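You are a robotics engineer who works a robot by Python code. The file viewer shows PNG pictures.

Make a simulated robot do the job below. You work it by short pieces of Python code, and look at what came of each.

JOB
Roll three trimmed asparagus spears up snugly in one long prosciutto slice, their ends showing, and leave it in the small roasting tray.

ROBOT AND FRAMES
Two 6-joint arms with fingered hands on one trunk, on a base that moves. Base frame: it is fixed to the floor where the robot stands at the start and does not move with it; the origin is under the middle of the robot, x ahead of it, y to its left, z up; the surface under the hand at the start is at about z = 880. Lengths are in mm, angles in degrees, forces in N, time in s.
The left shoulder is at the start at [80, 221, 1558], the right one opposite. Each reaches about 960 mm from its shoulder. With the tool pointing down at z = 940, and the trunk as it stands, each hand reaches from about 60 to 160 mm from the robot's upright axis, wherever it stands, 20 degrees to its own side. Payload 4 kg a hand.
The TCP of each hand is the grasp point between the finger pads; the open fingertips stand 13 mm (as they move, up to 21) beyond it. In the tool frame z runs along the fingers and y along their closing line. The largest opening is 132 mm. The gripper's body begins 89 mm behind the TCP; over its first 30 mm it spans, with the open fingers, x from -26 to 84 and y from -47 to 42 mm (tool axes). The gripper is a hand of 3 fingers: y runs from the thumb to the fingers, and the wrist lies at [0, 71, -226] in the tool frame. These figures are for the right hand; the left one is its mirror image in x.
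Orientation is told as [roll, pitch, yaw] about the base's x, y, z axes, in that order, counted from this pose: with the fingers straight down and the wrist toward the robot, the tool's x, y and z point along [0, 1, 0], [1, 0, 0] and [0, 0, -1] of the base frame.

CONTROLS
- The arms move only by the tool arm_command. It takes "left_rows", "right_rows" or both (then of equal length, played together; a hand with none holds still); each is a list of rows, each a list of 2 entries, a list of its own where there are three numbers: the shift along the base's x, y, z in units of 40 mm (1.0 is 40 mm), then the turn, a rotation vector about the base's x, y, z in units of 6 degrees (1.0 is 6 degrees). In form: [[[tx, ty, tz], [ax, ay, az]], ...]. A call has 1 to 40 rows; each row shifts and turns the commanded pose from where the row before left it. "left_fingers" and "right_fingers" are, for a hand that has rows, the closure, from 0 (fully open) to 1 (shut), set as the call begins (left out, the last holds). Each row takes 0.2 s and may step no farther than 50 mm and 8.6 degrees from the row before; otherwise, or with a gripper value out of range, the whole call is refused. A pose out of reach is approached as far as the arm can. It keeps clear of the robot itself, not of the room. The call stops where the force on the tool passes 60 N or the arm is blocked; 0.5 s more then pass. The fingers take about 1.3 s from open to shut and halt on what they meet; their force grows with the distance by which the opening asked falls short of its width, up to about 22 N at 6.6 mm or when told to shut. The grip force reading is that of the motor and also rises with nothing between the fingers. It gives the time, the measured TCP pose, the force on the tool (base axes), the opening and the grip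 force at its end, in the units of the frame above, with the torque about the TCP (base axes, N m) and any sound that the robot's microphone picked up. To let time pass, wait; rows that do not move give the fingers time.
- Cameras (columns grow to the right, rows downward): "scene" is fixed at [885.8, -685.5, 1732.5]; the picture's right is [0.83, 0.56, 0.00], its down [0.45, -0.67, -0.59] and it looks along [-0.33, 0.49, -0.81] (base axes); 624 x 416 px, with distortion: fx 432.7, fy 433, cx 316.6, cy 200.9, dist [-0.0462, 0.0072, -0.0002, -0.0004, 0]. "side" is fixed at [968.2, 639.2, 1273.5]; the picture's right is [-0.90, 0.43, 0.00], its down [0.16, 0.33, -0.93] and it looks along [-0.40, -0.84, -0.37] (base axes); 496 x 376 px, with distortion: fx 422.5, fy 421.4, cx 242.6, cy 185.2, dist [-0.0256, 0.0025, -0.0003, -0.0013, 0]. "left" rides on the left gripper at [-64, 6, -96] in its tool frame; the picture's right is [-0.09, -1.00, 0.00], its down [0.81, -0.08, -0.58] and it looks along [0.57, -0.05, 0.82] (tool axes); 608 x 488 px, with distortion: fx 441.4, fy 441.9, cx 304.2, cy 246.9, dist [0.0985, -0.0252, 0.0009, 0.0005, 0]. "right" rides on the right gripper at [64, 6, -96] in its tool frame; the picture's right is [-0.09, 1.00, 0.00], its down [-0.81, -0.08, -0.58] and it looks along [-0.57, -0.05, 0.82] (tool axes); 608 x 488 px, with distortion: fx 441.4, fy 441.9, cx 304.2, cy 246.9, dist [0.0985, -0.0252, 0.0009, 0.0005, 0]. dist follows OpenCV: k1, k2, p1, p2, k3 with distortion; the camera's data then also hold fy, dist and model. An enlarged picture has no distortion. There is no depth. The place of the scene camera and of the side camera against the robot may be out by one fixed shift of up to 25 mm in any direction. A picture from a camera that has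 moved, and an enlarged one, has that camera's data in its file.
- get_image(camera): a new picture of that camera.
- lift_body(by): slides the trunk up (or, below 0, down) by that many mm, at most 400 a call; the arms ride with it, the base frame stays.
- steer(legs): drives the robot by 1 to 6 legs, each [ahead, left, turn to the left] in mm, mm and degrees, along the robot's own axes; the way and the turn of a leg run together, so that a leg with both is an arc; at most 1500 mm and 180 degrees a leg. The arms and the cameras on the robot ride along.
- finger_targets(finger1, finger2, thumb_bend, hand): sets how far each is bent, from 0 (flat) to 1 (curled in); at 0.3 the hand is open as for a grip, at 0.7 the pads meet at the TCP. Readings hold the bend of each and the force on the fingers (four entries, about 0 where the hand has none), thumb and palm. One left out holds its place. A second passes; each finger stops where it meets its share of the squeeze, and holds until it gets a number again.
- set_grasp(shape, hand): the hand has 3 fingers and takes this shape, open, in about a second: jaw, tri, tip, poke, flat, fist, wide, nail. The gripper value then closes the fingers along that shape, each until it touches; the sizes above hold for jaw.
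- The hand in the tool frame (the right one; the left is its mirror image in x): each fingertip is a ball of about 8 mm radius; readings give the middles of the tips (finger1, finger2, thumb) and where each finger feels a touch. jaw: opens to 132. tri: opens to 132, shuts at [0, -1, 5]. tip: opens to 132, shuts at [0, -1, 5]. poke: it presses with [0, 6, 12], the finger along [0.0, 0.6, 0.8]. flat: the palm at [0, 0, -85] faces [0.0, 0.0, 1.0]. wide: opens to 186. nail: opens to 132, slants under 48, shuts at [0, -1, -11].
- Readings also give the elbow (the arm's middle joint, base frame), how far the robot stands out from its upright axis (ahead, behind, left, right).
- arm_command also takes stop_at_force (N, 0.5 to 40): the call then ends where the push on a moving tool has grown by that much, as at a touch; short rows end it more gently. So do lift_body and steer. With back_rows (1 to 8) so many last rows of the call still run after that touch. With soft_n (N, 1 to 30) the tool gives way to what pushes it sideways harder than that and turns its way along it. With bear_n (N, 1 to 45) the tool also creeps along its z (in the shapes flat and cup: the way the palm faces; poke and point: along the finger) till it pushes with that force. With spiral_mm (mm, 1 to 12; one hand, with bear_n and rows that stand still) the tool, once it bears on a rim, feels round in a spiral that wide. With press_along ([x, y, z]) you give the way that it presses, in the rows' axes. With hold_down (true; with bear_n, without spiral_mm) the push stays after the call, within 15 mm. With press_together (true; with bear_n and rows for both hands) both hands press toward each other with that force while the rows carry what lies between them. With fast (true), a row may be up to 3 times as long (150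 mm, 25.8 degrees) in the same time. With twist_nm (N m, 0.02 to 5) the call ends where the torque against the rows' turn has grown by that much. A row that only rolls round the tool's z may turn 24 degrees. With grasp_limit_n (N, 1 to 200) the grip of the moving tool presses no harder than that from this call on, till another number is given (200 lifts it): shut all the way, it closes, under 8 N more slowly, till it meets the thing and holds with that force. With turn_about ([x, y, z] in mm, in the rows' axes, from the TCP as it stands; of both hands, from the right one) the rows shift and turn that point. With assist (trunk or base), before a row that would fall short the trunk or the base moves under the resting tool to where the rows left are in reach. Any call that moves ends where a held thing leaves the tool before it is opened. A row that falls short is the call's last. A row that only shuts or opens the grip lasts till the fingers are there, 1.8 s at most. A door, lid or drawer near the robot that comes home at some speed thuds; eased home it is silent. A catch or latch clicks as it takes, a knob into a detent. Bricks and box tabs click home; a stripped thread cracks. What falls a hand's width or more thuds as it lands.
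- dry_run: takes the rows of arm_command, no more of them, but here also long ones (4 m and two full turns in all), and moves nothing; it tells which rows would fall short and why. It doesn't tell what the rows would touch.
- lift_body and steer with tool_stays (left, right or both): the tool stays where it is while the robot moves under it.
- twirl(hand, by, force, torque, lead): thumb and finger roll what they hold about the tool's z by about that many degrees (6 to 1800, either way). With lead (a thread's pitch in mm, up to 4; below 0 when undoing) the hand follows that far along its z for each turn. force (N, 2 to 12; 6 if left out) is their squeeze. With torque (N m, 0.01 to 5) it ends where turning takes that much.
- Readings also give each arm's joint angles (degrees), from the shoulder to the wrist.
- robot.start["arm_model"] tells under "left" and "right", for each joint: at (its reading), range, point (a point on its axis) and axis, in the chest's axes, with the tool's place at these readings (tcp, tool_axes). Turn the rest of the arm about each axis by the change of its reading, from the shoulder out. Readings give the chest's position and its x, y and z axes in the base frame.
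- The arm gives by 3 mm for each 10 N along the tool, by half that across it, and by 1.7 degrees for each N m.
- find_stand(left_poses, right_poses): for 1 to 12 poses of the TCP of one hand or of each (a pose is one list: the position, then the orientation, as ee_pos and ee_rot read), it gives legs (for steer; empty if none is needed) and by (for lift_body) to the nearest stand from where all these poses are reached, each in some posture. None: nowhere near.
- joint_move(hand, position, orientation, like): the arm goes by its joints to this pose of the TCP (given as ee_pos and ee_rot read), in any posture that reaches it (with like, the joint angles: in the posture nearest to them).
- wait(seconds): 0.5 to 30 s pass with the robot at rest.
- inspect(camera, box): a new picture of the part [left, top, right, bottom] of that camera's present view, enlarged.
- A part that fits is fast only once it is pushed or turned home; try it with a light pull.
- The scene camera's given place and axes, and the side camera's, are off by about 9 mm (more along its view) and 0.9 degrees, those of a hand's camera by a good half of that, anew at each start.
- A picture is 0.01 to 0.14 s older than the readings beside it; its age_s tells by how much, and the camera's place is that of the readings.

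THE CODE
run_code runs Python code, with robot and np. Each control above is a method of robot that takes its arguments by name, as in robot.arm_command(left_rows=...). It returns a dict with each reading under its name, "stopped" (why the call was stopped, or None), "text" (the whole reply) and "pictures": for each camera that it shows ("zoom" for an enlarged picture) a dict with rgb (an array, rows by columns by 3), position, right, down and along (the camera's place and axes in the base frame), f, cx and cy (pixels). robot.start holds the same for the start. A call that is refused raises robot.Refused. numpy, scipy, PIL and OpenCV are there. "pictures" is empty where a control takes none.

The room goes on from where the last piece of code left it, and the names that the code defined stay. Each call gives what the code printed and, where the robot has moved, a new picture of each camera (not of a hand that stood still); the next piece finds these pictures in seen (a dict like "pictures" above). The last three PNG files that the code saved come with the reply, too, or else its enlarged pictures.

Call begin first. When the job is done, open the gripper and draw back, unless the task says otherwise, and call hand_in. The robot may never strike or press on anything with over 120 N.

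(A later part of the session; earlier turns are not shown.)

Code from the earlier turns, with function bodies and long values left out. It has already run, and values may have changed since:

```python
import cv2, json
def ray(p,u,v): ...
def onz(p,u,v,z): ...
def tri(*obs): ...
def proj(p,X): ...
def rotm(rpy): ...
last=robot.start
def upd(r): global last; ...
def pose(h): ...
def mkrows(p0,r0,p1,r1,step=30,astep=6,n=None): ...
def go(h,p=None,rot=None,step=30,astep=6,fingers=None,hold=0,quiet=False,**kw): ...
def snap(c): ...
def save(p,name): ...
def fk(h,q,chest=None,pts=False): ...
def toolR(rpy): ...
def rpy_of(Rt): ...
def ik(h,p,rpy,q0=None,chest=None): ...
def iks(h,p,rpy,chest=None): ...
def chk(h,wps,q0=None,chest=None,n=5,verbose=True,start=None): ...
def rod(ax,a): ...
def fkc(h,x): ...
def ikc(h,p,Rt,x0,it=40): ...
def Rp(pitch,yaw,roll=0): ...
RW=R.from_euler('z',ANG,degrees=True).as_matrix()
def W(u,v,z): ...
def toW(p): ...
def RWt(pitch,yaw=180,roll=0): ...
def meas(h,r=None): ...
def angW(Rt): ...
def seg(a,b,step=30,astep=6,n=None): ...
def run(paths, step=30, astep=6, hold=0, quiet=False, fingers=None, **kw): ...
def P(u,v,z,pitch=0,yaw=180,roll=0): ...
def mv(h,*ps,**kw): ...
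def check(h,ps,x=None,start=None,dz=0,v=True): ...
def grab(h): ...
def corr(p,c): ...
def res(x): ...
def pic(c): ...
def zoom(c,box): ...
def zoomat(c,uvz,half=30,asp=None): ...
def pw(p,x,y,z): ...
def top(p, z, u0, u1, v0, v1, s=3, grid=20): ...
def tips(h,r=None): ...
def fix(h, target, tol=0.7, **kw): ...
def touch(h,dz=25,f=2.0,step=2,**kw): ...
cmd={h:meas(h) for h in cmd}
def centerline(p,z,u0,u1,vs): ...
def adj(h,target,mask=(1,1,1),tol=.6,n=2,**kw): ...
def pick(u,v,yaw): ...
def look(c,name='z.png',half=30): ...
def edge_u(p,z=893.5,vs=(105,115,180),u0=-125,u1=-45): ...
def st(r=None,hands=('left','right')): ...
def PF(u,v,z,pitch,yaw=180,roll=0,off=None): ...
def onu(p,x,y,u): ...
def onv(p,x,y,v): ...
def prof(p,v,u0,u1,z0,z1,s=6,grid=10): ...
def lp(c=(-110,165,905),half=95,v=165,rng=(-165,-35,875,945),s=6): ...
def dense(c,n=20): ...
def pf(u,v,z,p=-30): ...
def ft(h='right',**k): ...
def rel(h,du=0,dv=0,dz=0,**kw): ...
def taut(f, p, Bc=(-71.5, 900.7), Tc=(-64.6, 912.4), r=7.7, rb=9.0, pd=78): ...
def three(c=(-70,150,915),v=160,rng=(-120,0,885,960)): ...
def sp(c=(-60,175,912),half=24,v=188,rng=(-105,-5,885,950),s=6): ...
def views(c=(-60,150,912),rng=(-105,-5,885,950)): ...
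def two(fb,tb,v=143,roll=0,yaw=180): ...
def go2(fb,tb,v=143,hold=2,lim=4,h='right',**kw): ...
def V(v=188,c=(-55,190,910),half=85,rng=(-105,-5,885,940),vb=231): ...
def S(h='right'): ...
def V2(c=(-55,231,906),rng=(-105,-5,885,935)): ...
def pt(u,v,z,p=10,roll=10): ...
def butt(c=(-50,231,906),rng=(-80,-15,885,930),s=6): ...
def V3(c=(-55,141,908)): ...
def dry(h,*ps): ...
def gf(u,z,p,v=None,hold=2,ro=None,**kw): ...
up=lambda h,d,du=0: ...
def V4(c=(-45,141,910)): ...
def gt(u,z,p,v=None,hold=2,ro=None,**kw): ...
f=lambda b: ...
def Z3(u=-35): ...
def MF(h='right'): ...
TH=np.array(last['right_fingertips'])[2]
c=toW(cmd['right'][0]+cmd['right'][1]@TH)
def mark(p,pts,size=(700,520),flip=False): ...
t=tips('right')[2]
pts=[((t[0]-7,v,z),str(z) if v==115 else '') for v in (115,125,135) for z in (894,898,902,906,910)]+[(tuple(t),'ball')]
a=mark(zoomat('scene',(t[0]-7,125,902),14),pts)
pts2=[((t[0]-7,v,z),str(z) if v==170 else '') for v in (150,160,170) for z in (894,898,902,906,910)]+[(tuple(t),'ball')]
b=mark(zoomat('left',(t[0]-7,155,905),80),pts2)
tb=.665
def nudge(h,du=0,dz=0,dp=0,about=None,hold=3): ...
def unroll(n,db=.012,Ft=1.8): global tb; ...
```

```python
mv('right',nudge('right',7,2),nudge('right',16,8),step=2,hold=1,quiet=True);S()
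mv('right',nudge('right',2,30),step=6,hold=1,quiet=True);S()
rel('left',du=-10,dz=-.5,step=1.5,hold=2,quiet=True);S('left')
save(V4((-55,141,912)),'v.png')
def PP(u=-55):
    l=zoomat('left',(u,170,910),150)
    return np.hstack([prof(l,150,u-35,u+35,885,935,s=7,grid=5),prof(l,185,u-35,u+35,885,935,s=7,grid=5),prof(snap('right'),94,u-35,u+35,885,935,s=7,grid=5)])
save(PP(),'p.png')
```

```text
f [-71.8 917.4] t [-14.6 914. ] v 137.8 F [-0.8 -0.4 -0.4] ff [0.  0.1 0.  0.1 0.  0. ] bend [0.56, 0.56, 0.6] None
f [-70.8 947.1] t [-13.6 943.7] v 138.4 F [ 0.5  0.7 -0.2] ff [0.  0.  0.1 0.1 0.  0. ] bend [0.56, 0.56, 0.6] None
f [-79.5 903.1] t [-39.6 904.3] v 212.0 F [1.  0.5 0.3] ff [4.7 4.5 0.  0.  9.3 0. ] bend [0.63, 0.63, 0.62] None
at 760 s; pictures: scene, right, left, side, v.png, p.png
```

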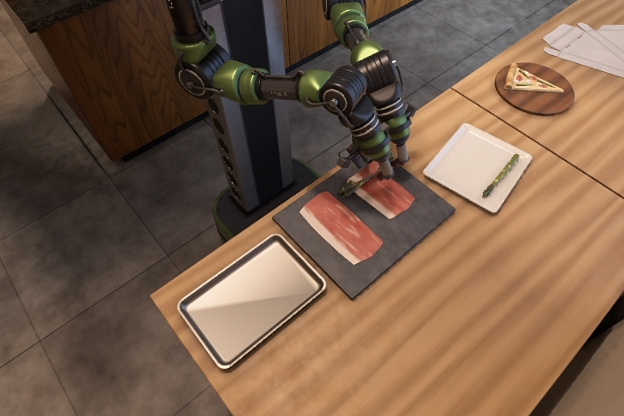

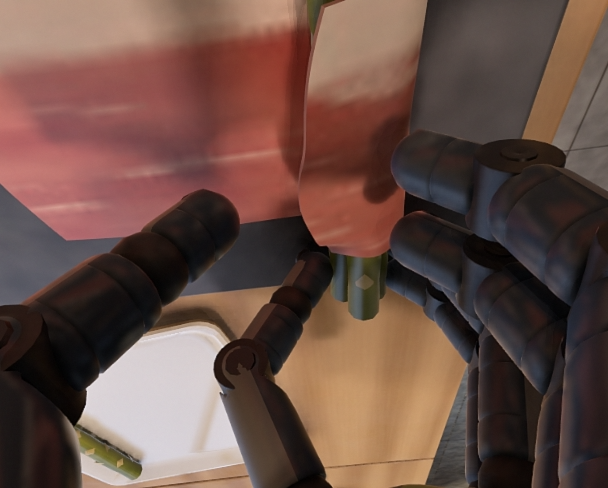

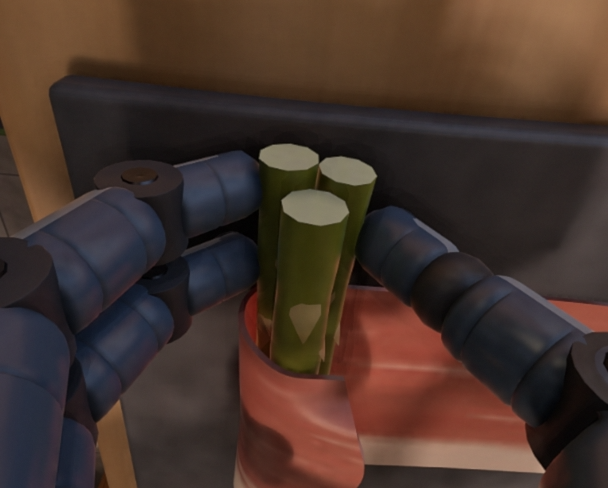

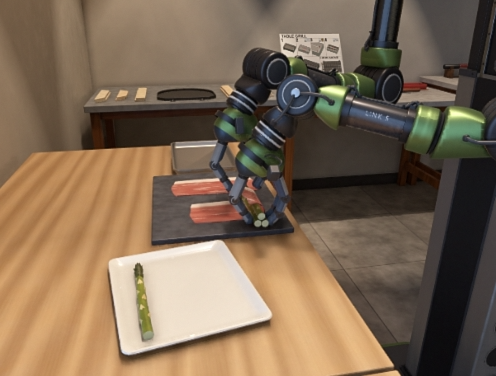

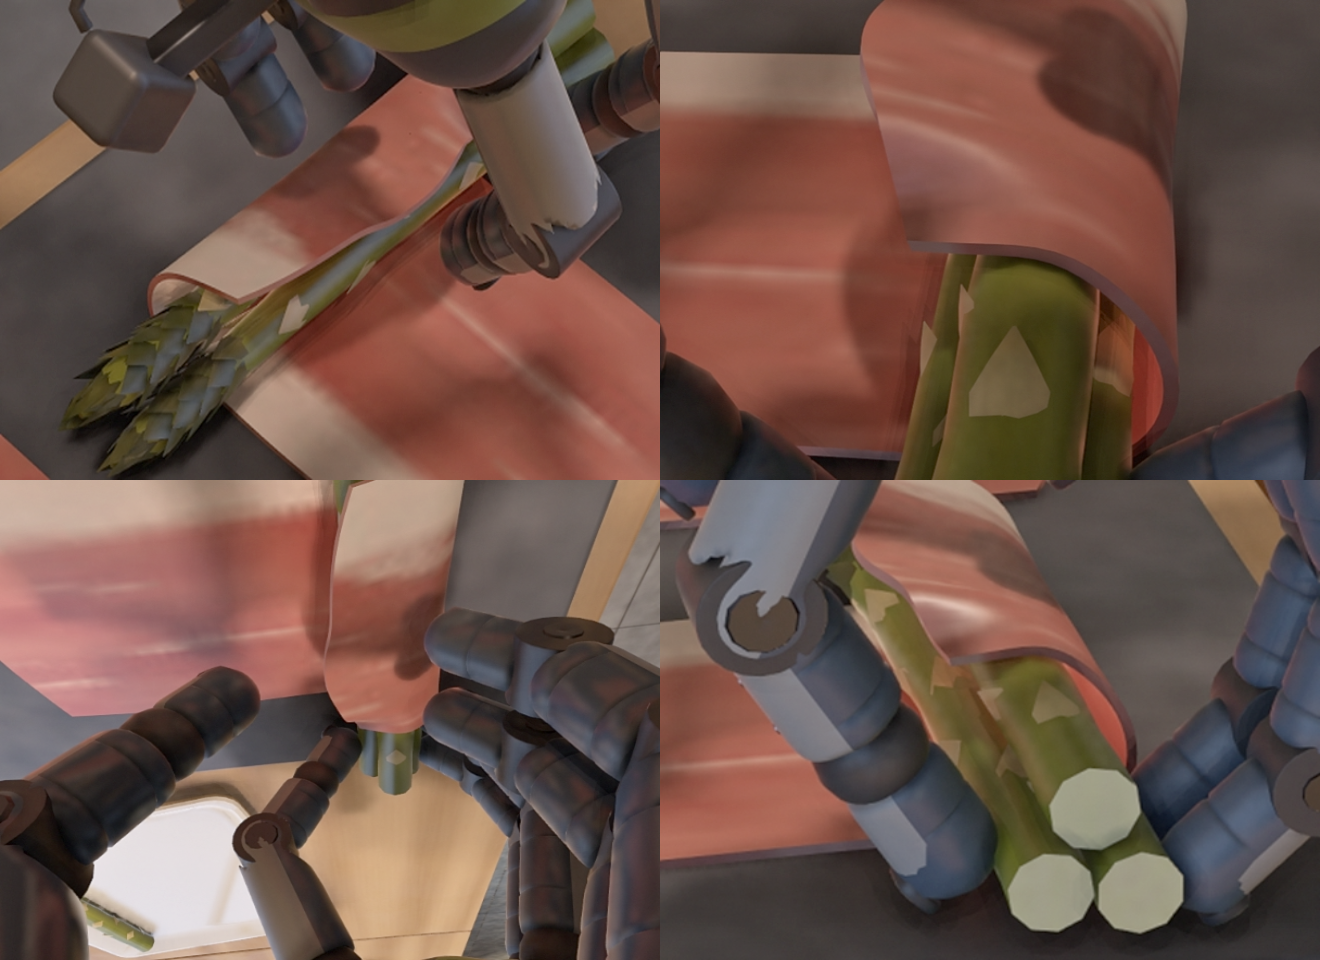

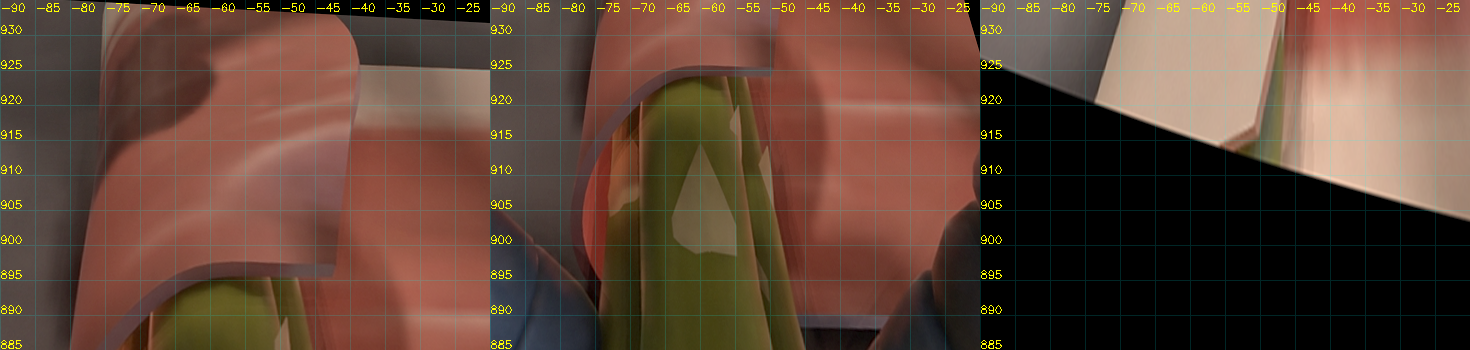

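```python
ft(finger1=.615,finger2=.615,thumb_bend=.56);upd(robot.wait(seconds=.7))
FS=np.array(last['right_fingertips'])[:2].mean(0);print(last['right_fingertips'])
RO=10;VR=139
gf(-95,935,-20,step=6)
gf(-92,907.5,-29,step=4,stop_at_force=4);print(tips('right'))
gf(-83,906.5,-29,step=2,hold=3);print(MF(),tips('right'));S('left')
save(V4((-55,141,912)),'v.png')
```

```text
[[11.9, 23.3, 4.6], [-12.6, 22.8, 4.6], [0.0, -32.0, 4.1]]
f [-96.1 935.2] t [-44.6 954. ] v 133.7 F [ 0.3 -0.5  0.3] ff [0.1 0.  0.  0.  0.  0. ] bend [0.61, 0.61, 0.56] None
f [-95.4 908.5] t [-47.5 935.1] v 133.8 F [ 0.4  0.2 -0.1] ff [0. 0. 0. 0. 0. 0.] bend [0.61, 0.61, 0.56] None
[[-95.6 126.7 906.3]
 [-95.2 150.7 910.7]
 [-47.5 133.8 935.1]]
f [-84.  908.5] t [-36.  935.1] v 131.5 F [0.5 0.4 0.2] ff [0.  0.1 0.1 0.  0.1 0. ] bend [0.61, 0.61, 0.56] None
[ 0.1 -0.3 -0.1] [[-84.2 124.5 906.3]
 [-83.8 148.6 910.7]
 [-36.  131.5 935.1]]
f [-79.2 903.2] t [-39.3 904.4] v 211.7 F [ 0.3  0.2 -0.6] ff [4.8 4.4 0.1 0.1 9.2 0.1] bend [0.63, 0.63, 0.62] None
at 770 s; pictures: scene, right, side, v.png
```

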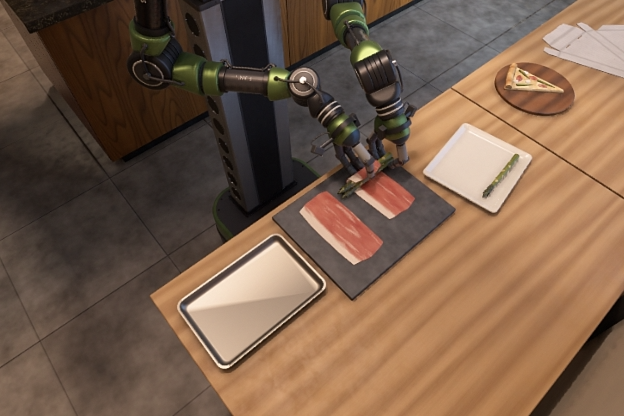

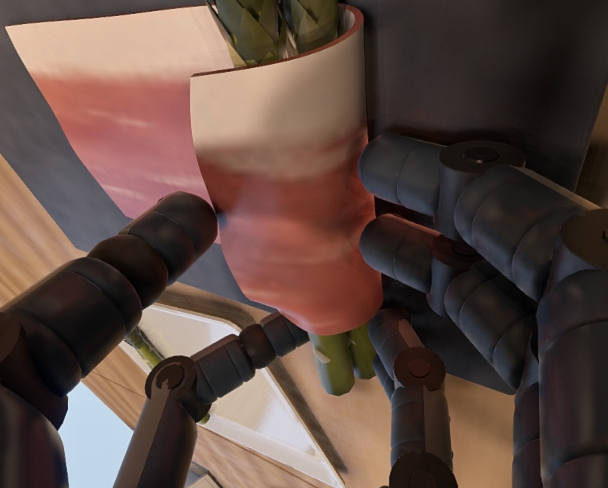

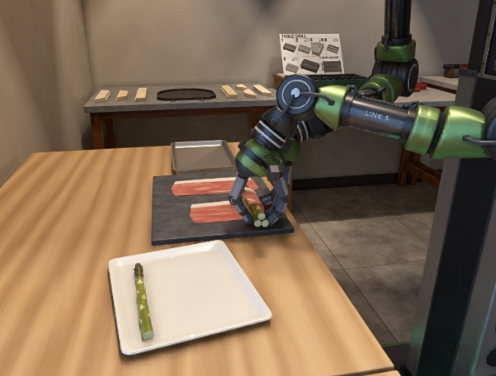

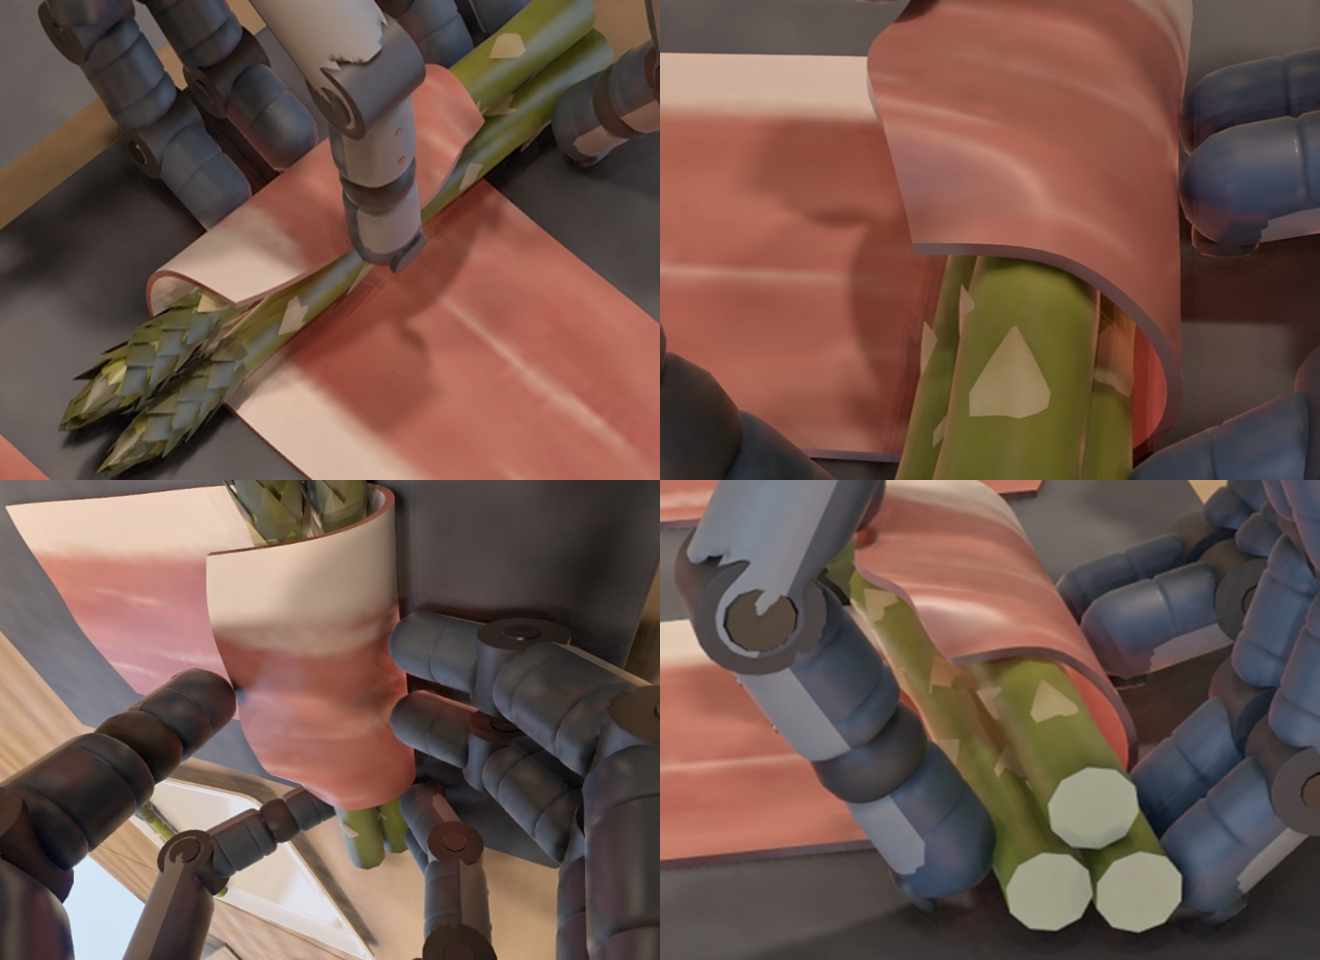

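```python
VR=146
gf(-87,906.5,-29,step=2,stop_at_force=4)
gf(-86,903.5,-29,step=2,stop_at_force=3,hold=3);print(MF(),tips('right'))
gf(-80.5,904,-29,step=1.5,hold=3);print(MF(),tips('right'));S('left')
ft(thumb_bend=.63);upd(robot.wait(seconds=.7));S();print(MF())
save(V4((-55,141,912)),'v.png');save(PP(),'p.png')
```

```text
R uvz [-68.9 137.9 922.8] pyr [ -29.  -179.9   10.1] F [ 1.1  0.2 -0.2] w 41.2 gf 0.1 ff [0.1, 0.0, 0.1, 0.0, 0.0, 0.0] | cmd [-68.9 137.9 922.8]
STOPPED stopped in row 4 (right hand): the held thing left the tool; the commanded pose is now the measured one
f [-86.9 907.9] t [-38.9 934.5] v 135.8 F [ 1.1  0.2 -0.2] ff [0.1 0.  0.1 0.  0.  0. ] bend [0.61, 0.61, 0.56] stopped in row 4 (right hand): the held thing left the tool; the commanded pose is now the measured one
f [-85.8 904.3] t [-37.9 930.9] v 139.1 F [ 0.4 -0.4  0.1] ff [0.  0.1 0.  0.1 0.  0.1] bend [0.61, 0.61, 0.56] None
[0.2 0.1 0. ] [[-86.  132.1 902.1]
 [-85.6 156.1 906.5]
 [-37.9 139.1 930.9]]
f [-82.5 905.4] t [-34.6 932. ] v 139.8 F [-0.8 -0.7  0.5] ff [0.  0.1 0.  0.  0.  0.1] bend [0.61, 0.61, 0.56] None
[-0.7 -0.7  0.1] [[-82.7 132.7 903.2]
 [-82.4 156.8 907.6]
 [-34.6 139.8 932. ]]
f [-79.1 903.2] t [-39.3 904.4] v 211.9 F [ 0.1  1.3 -0.8] ff [4.6 4.1 0.1 0.  9.7 0.1] bend [0.63, 0.64, 0.62] None
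f [-82.6 905.4] t [-43.8 926.7] v 140.6 F [-0.4 -0.4  0.1] ff [0.1 0.  0.  0.  0.  0. ] bend [0.61, 0.61, 0.63] None
[-1.  -0.5 -0.1]
at 780 s; pictures: scene, right, side, v.png, p.png
```

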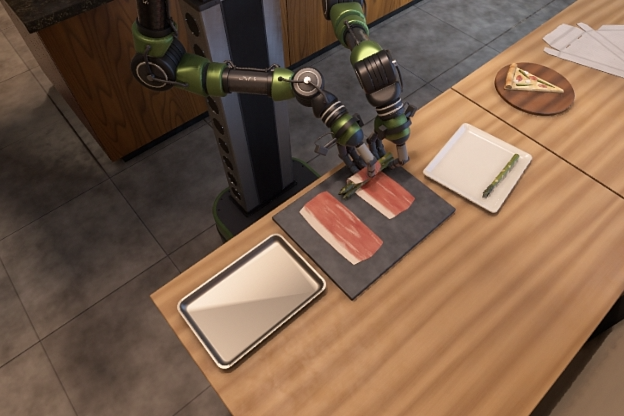

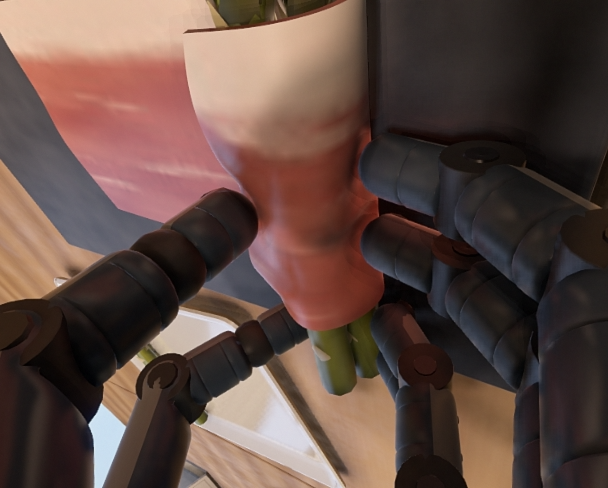

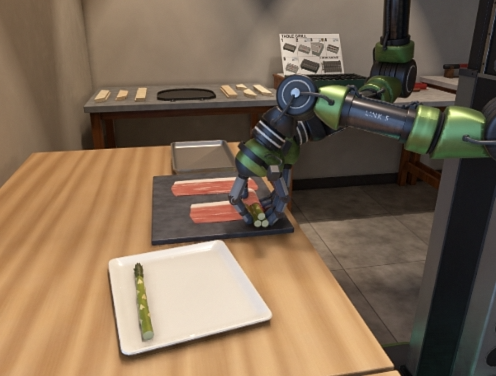

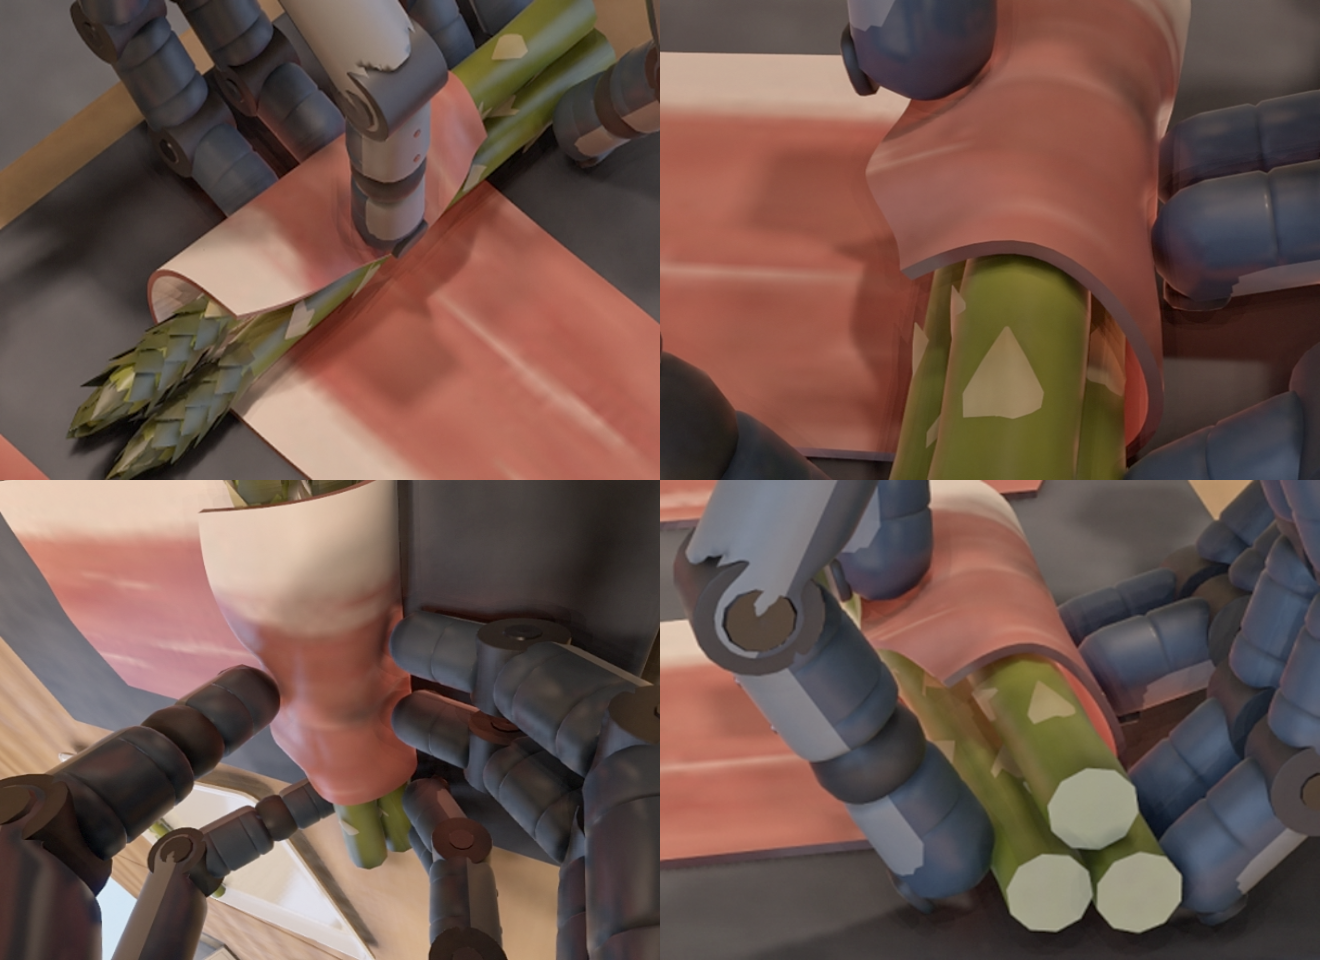

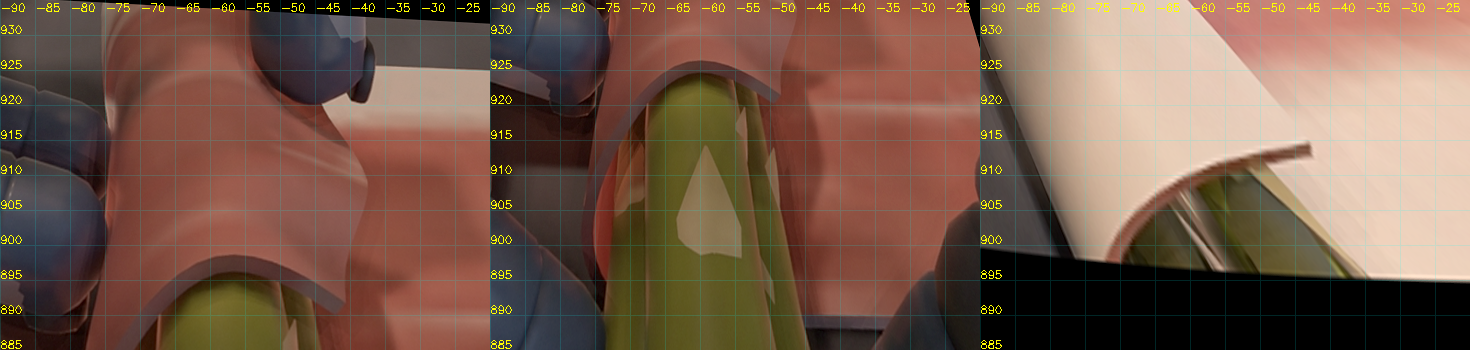

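```python
ft(thumb_bend=.67);upd(robot.wait(seconds=.7));S();print(MF(),last['right_fingertips'],last['right_finger_force'])
ft(thumb_bend=.695);upd(robot.wait(seconds=.7));S();print(MF(),last['right_fingertips'],last['right_finger_force'])
save(V4((-55,141,912)),'v.png');save(PP(),'p.png')
```

```text
f [-82.5 905.3] t [-46.4 925. ] v 141.5 F [ 0.5 -1.3  1.1] ff [0. 0. 0. 0. 0. 0.] bend [0.61, 0.61, 0.66] None
[ 0.4 -0.8  2.1] [[12.4, 24.0, 5.4], [-12.6, 22.8, 4.6], [-0.3, -17.8, 5.0]] 0.0
f [-81.1 904.9] t [-44.4 923.6] v 141.7 F [ 0.4 -0.9  3.2] ff [0.  0.  0.  0.  0.  0.1] bend [0.61, 0.61, 0.66] None
[ 1.  -0.8  2.5] [[12.4, 24.0, 5.4], [-12.6, 22.8, 4.6], [0.0, -17.9, 6.2]] 0.0
at 788 s; pictures: scene, side, v.png, p.png
```

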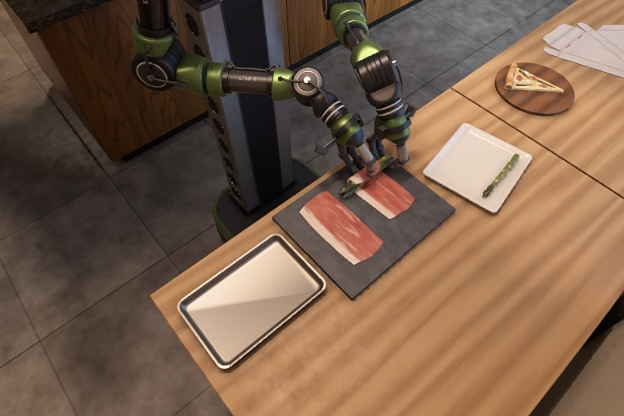

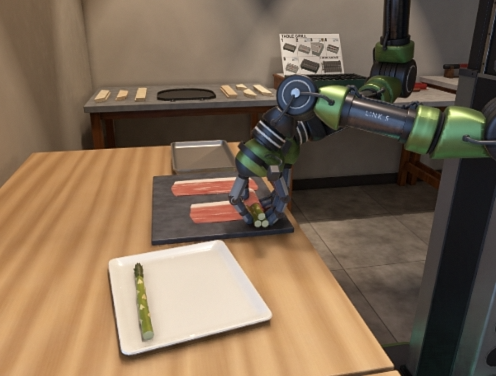

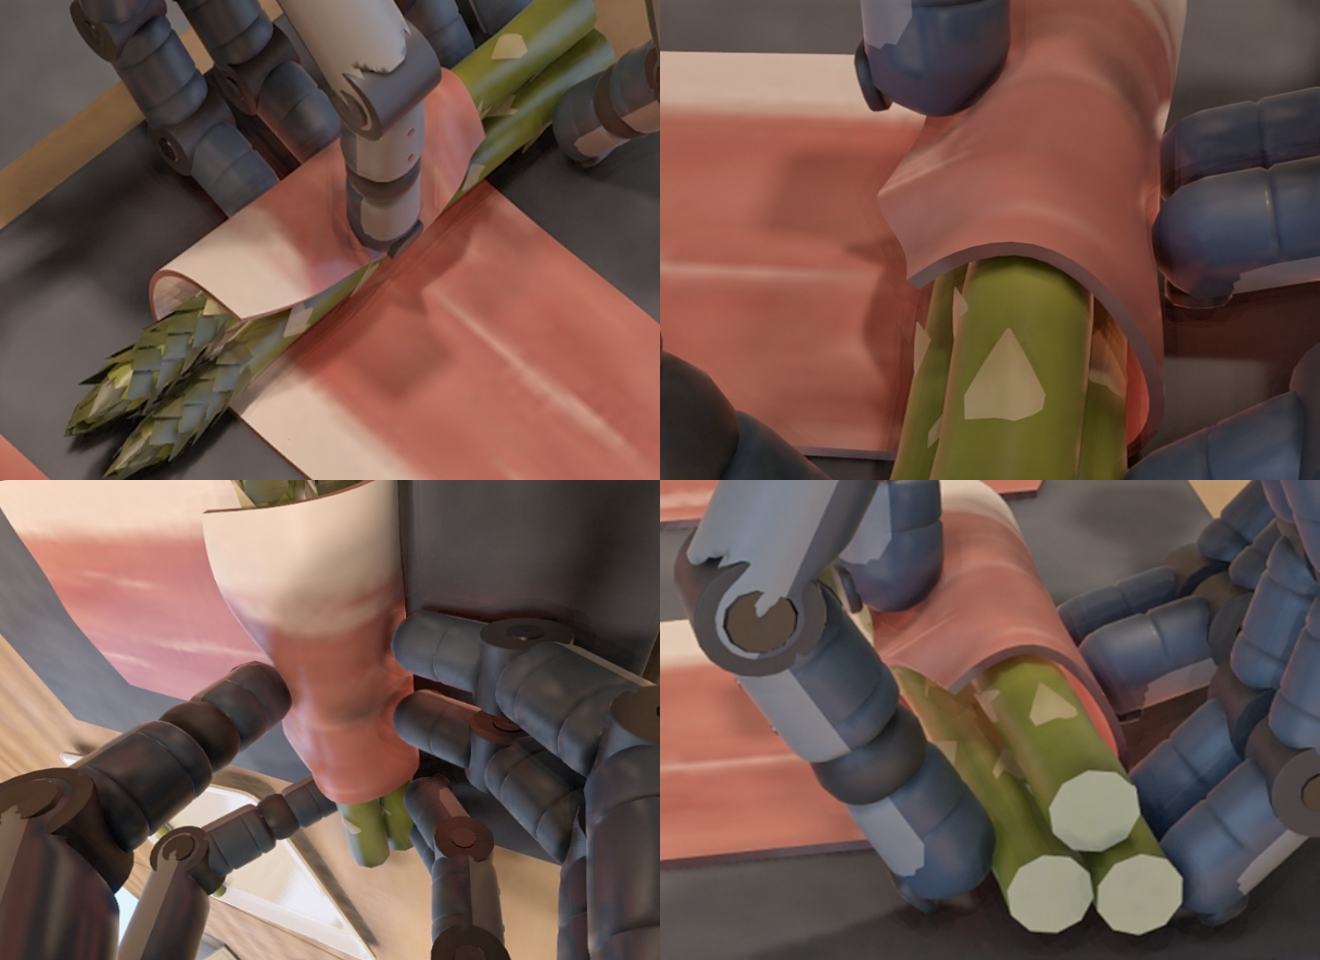

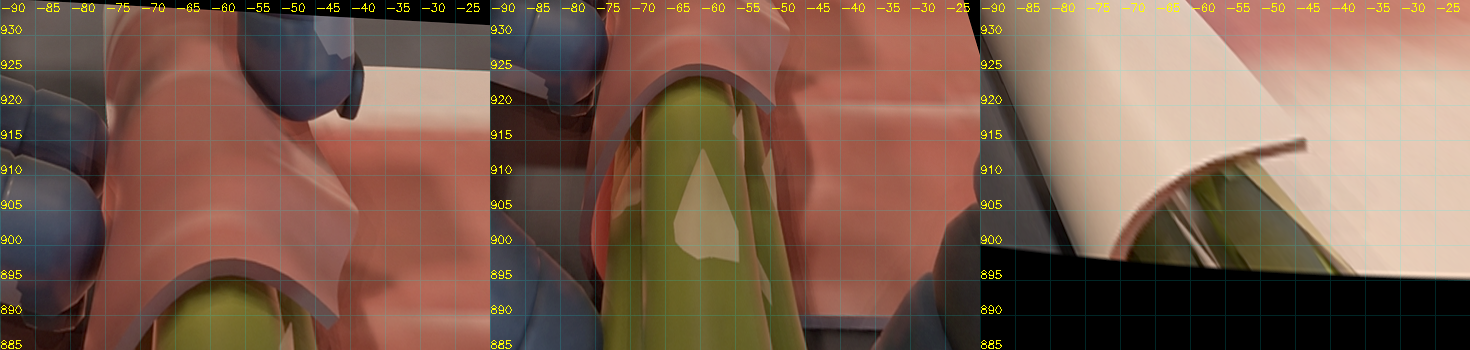

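```python
def butt(c=(-55,231,908),rng=None,s=6):
    rng=rng or (c[0]-32,c[0]+33,885,935)
    return prof(zoomat('side',c,22),231,*rng,s=s,grid=5)
ims=[butt()]
mv('left',cmd['left'],fingers=.745,hold=5,quiet=True);S('left');S();print(MF());ims.append(butt())
upd(robot.wait(seconds=1.5));S();print(MF());ims.append(butt())
save(np.hstack(ims),'b.png');save(V4((-55,141,912)),'v.png')
```

```text
f [-86. 902.] t [-35.2 903.5] v 210.9 F [ 0.1 -0.2 -0.5] ff [0.1 0.  0.  0.  0.  0. ] bend [0.6, 0.6, 0.6] None
f [-81.8 904.4] t [-45.9 923.8] v 141.7 F [-0.1  0.8  2.3] ff [0.  0.1 0.  0.  0.  0.1] bend [0.6, 0.61, 0.67] None
[ 0.5 -0.1  2.6]
f [-81.8 904.4] t [-45.9 923.8] v 141.7 F [-0.1  0.1  2.2] ff [0.  0.  0.  0.  0.  0.1] bend [0.6, 0.61, 0.67] None
[ 0.2 -0.2  2.5]
at 794 s; pictures: scene, left, side, b.png, v.png
```

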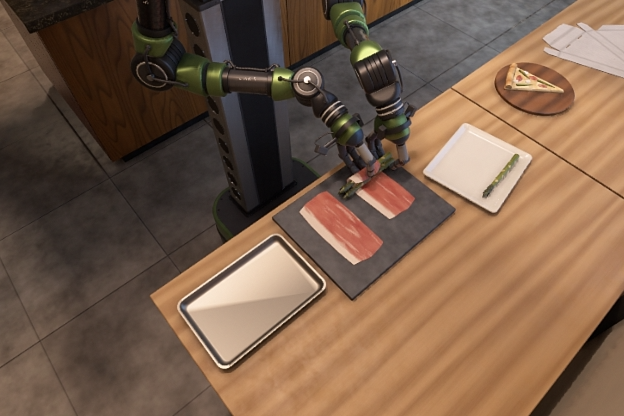

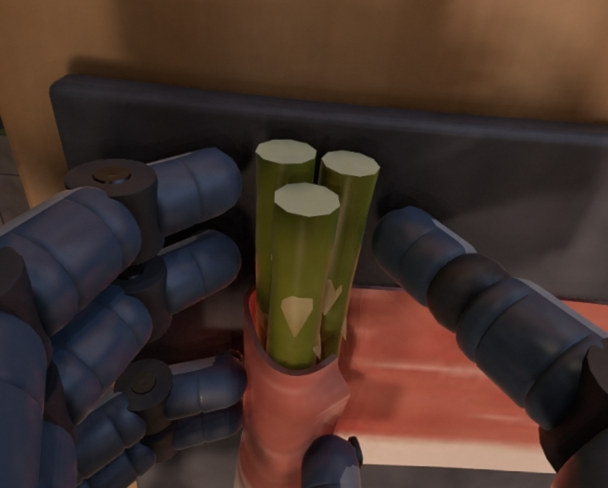

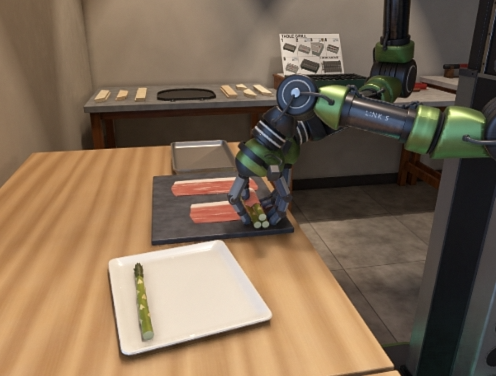

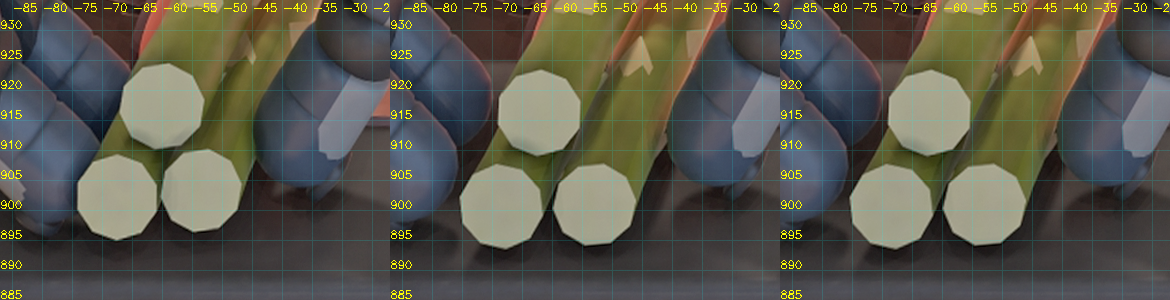

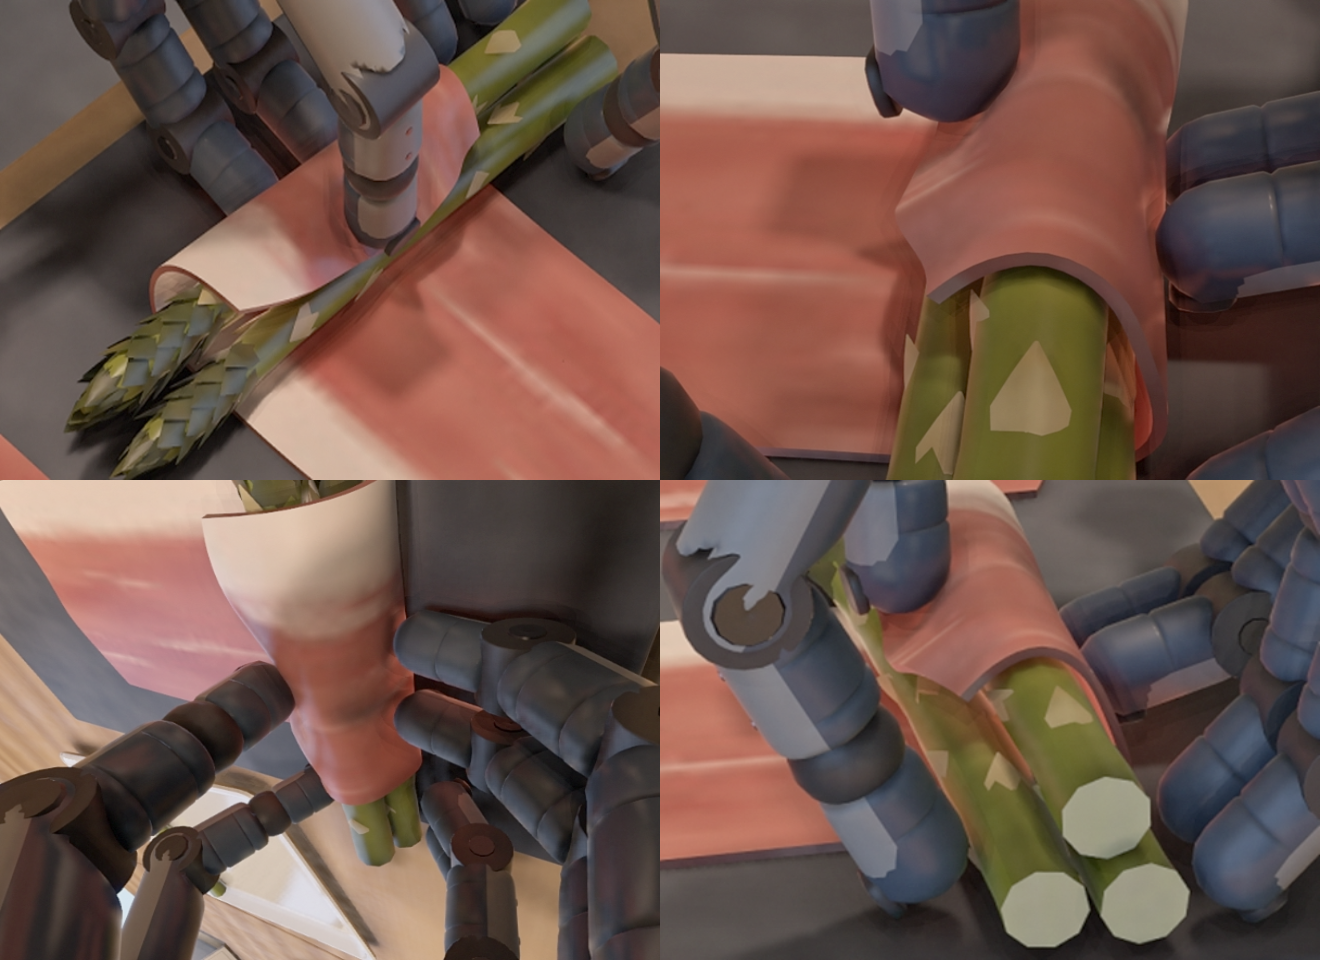

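```python
mv('left',cmd['left'],fingers=.62,hold=3,quiet=True)
mv('left',P(-60,232,912),P(-58,255,945,0,-178,-3),step=6,quiet=True,stop_at_force=5);S('left')
mv('left',P(-48,300,965,0,-165,-20),P(-38,322,940,0,-160,-33),fingers=0,hold=3);S();print(MF())
def V(u=-45,v=186,half=100,vb=231):
    rng=(u-50,u+50,885,940)
    z=zoomat('left',(u-3,190,910),half)
    a=prof(z,v,*rng,s=7);b=prof(z,vb,*rng,s=7)
    d=snap('right')['rgb'];e=zoomat('scene',(u,141,908),32)['rgb']
    f=lambda b:cv2.resize((255*(b/255.)**.8).astype(np.uint8),(int(b.shape[1]*450/b.shape[0]),450))
    r1=np.hstack([a,b]);r2=np.hstack([f(d),f(e)])
    r2=np.pad(r2,((0,0),(0,max(0,r1.shape[1]-r2.shape[1])),(0,0)))[:,:r1.shape[1]]
    return np.vstack([r1,r2])
save(V(-50),'v.png')
```

```text
f [-91.1 940.6] t [-24.6 940.9] v 257.4 F [-0.3  0.8  0.4] ff [0.1 0.  0.1 0.  0.1 0.1] bend [0.55, 0.55, 0.55] None
L uvz [-38.7 321.8 940.5] pyr [   0.4 -160.   -33.4] F [-0.5 -0.  -0.2] w 131.7 gf 0.0 ff [0.0, 0.1, 0.0, 0.0, 0.0, 0.1] | cmd [-38. 322. 940.]
f [-81.9 904.5] t [-46.  923.9] v 141.7 F [ 0.4 -0.6  3.3] ff [0.  0.1 0.1 0.1 0.1 0.1] bend [0.6, 0.61, 0.67] None
[ 0.2 -0.4  3.3]
at 800 s; pictures: scene, left, side, v.png
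```

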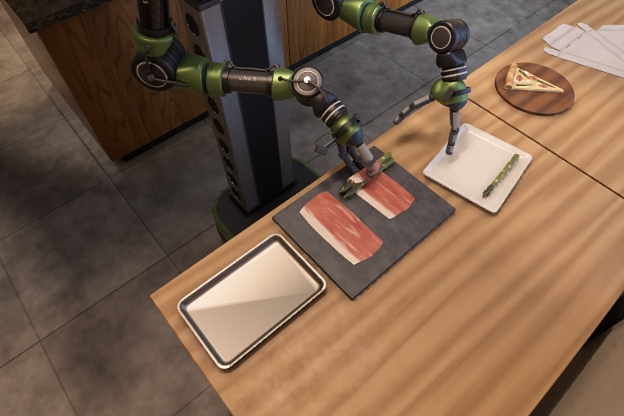

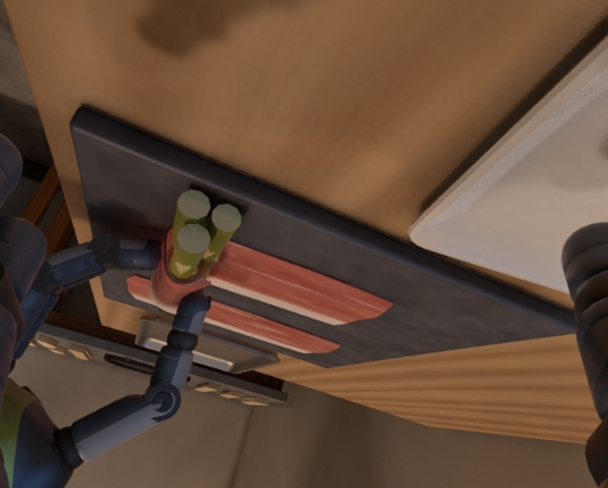

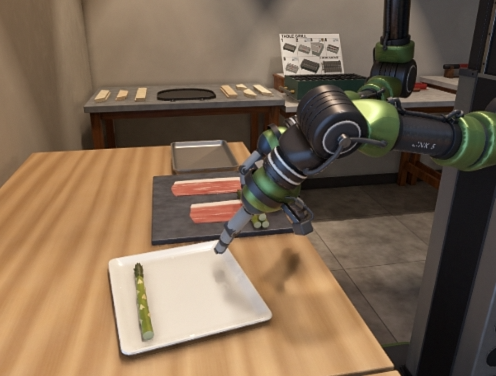

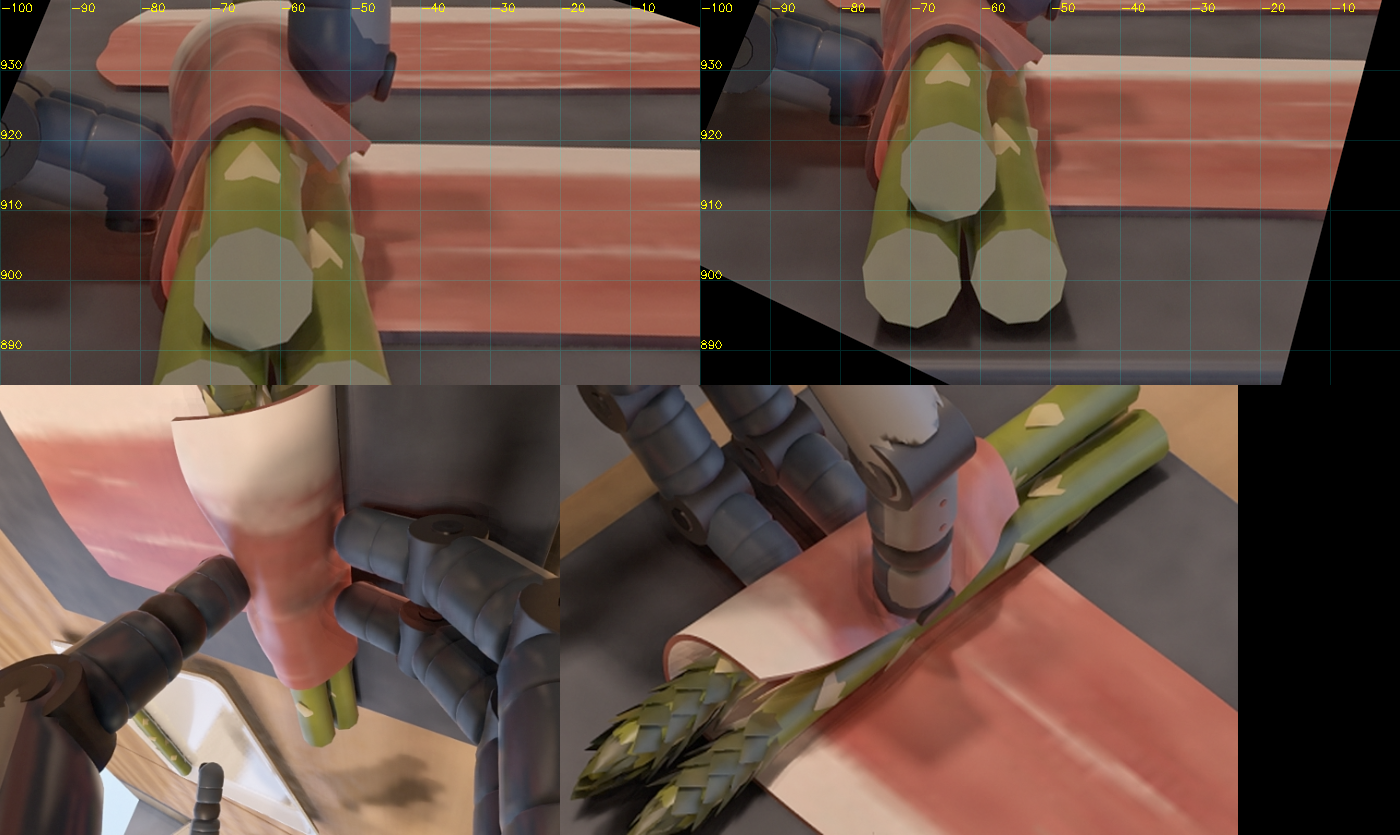

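```python
from scipy.spatial.transform import Rotation as Rot
def Rv(deg): return RW@Rot.from_rotvec([0,np.radians(deg),0]).as_matrix()@RW.T
def rolled(base,piv,th,r=7.3,du=0,dz=0):
    c=W(piv[0],141,piv[1]);R=Rv(th)
    return (c+R@(base[0]-c)+RW@np.array([r*np.radians(th)+du,0,dz]),R@base[1])
base=(meas('right')[0]*0+cmd['right'][0],cmd['right'][1]);print(toW(cmd['right'][0]),toW(meas('right')[0]))
PIV=(-51,901)
ps=[rolled(base,PIV,t) for t in (15,30,45,60,72)]
q,e=check('right',ps)
def cross(u=-45,half=70):
    z=zoomat('left',(u-3,205,910),half)
    return prof(z,231,u-40,u+30,885,945,s=6,grid=5)
ims=[]
for t in (15,30):
    mv('right',*[rolled(base,PIV,x) for x in (t-10,t-5,t)],step=2,astep=2.5,hold=3,quiet=True);S();print(MF());ims.append(cross())
save(np.hstack(ims),'b.png');save(V(-45),'v.png')
```

```text
[-62.6 143.  918.9] [-63.4 142.3 920.6]
right [-55.6 143.  921.3] [-14.2 177.3   9. ] q [ -34.2  -12.8  110.2  -30.9  -51.5 -129.1] err 0.0
right [-48.2 143.  922.3] [  0.6 175.    8.7] q [ -28.4   -4.3  106.5  -15.5  -66.  -141.9] err 0.0
right [-40.8 143.  921.8] [ 15.4 172.7   9.1] q [ -23.9    5.1   97.6   -6.3  -79.1 -147.7] err 0.0
right [-33.6 143.  920. ] [ 30.2 170.   10.1] q [ -20.6   14.8   83.7    0.1  -88.7 -150.4] err 0.0
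right [-28.4 143.  917.5] [ 42.  167.2  11.8] q [ -18.6   23.1   68.5    4.3  -93.1 -151.8] err 0.2
f [-79.  913.5] t [-44.6 922. ] v 140.8 F [0.2 0.9 0.9] ff [0.  0.  0.  0.  0.1 0. ] bend [0.6, 0.61, 0.69] None
[-0.1  0.3  1.2]
f [-72.  920.1] t [-38.2 920. ] v 142.5 F [-0.9  0.5  0.9] ff [0.1 0.1 0.1 0.1 0.  0. ] bend [0.61, 0.61, 0.69] None
[-0.  -0.1 -0. ]
at 804 s; pictures: scene, right, side, b.png, v.png
```

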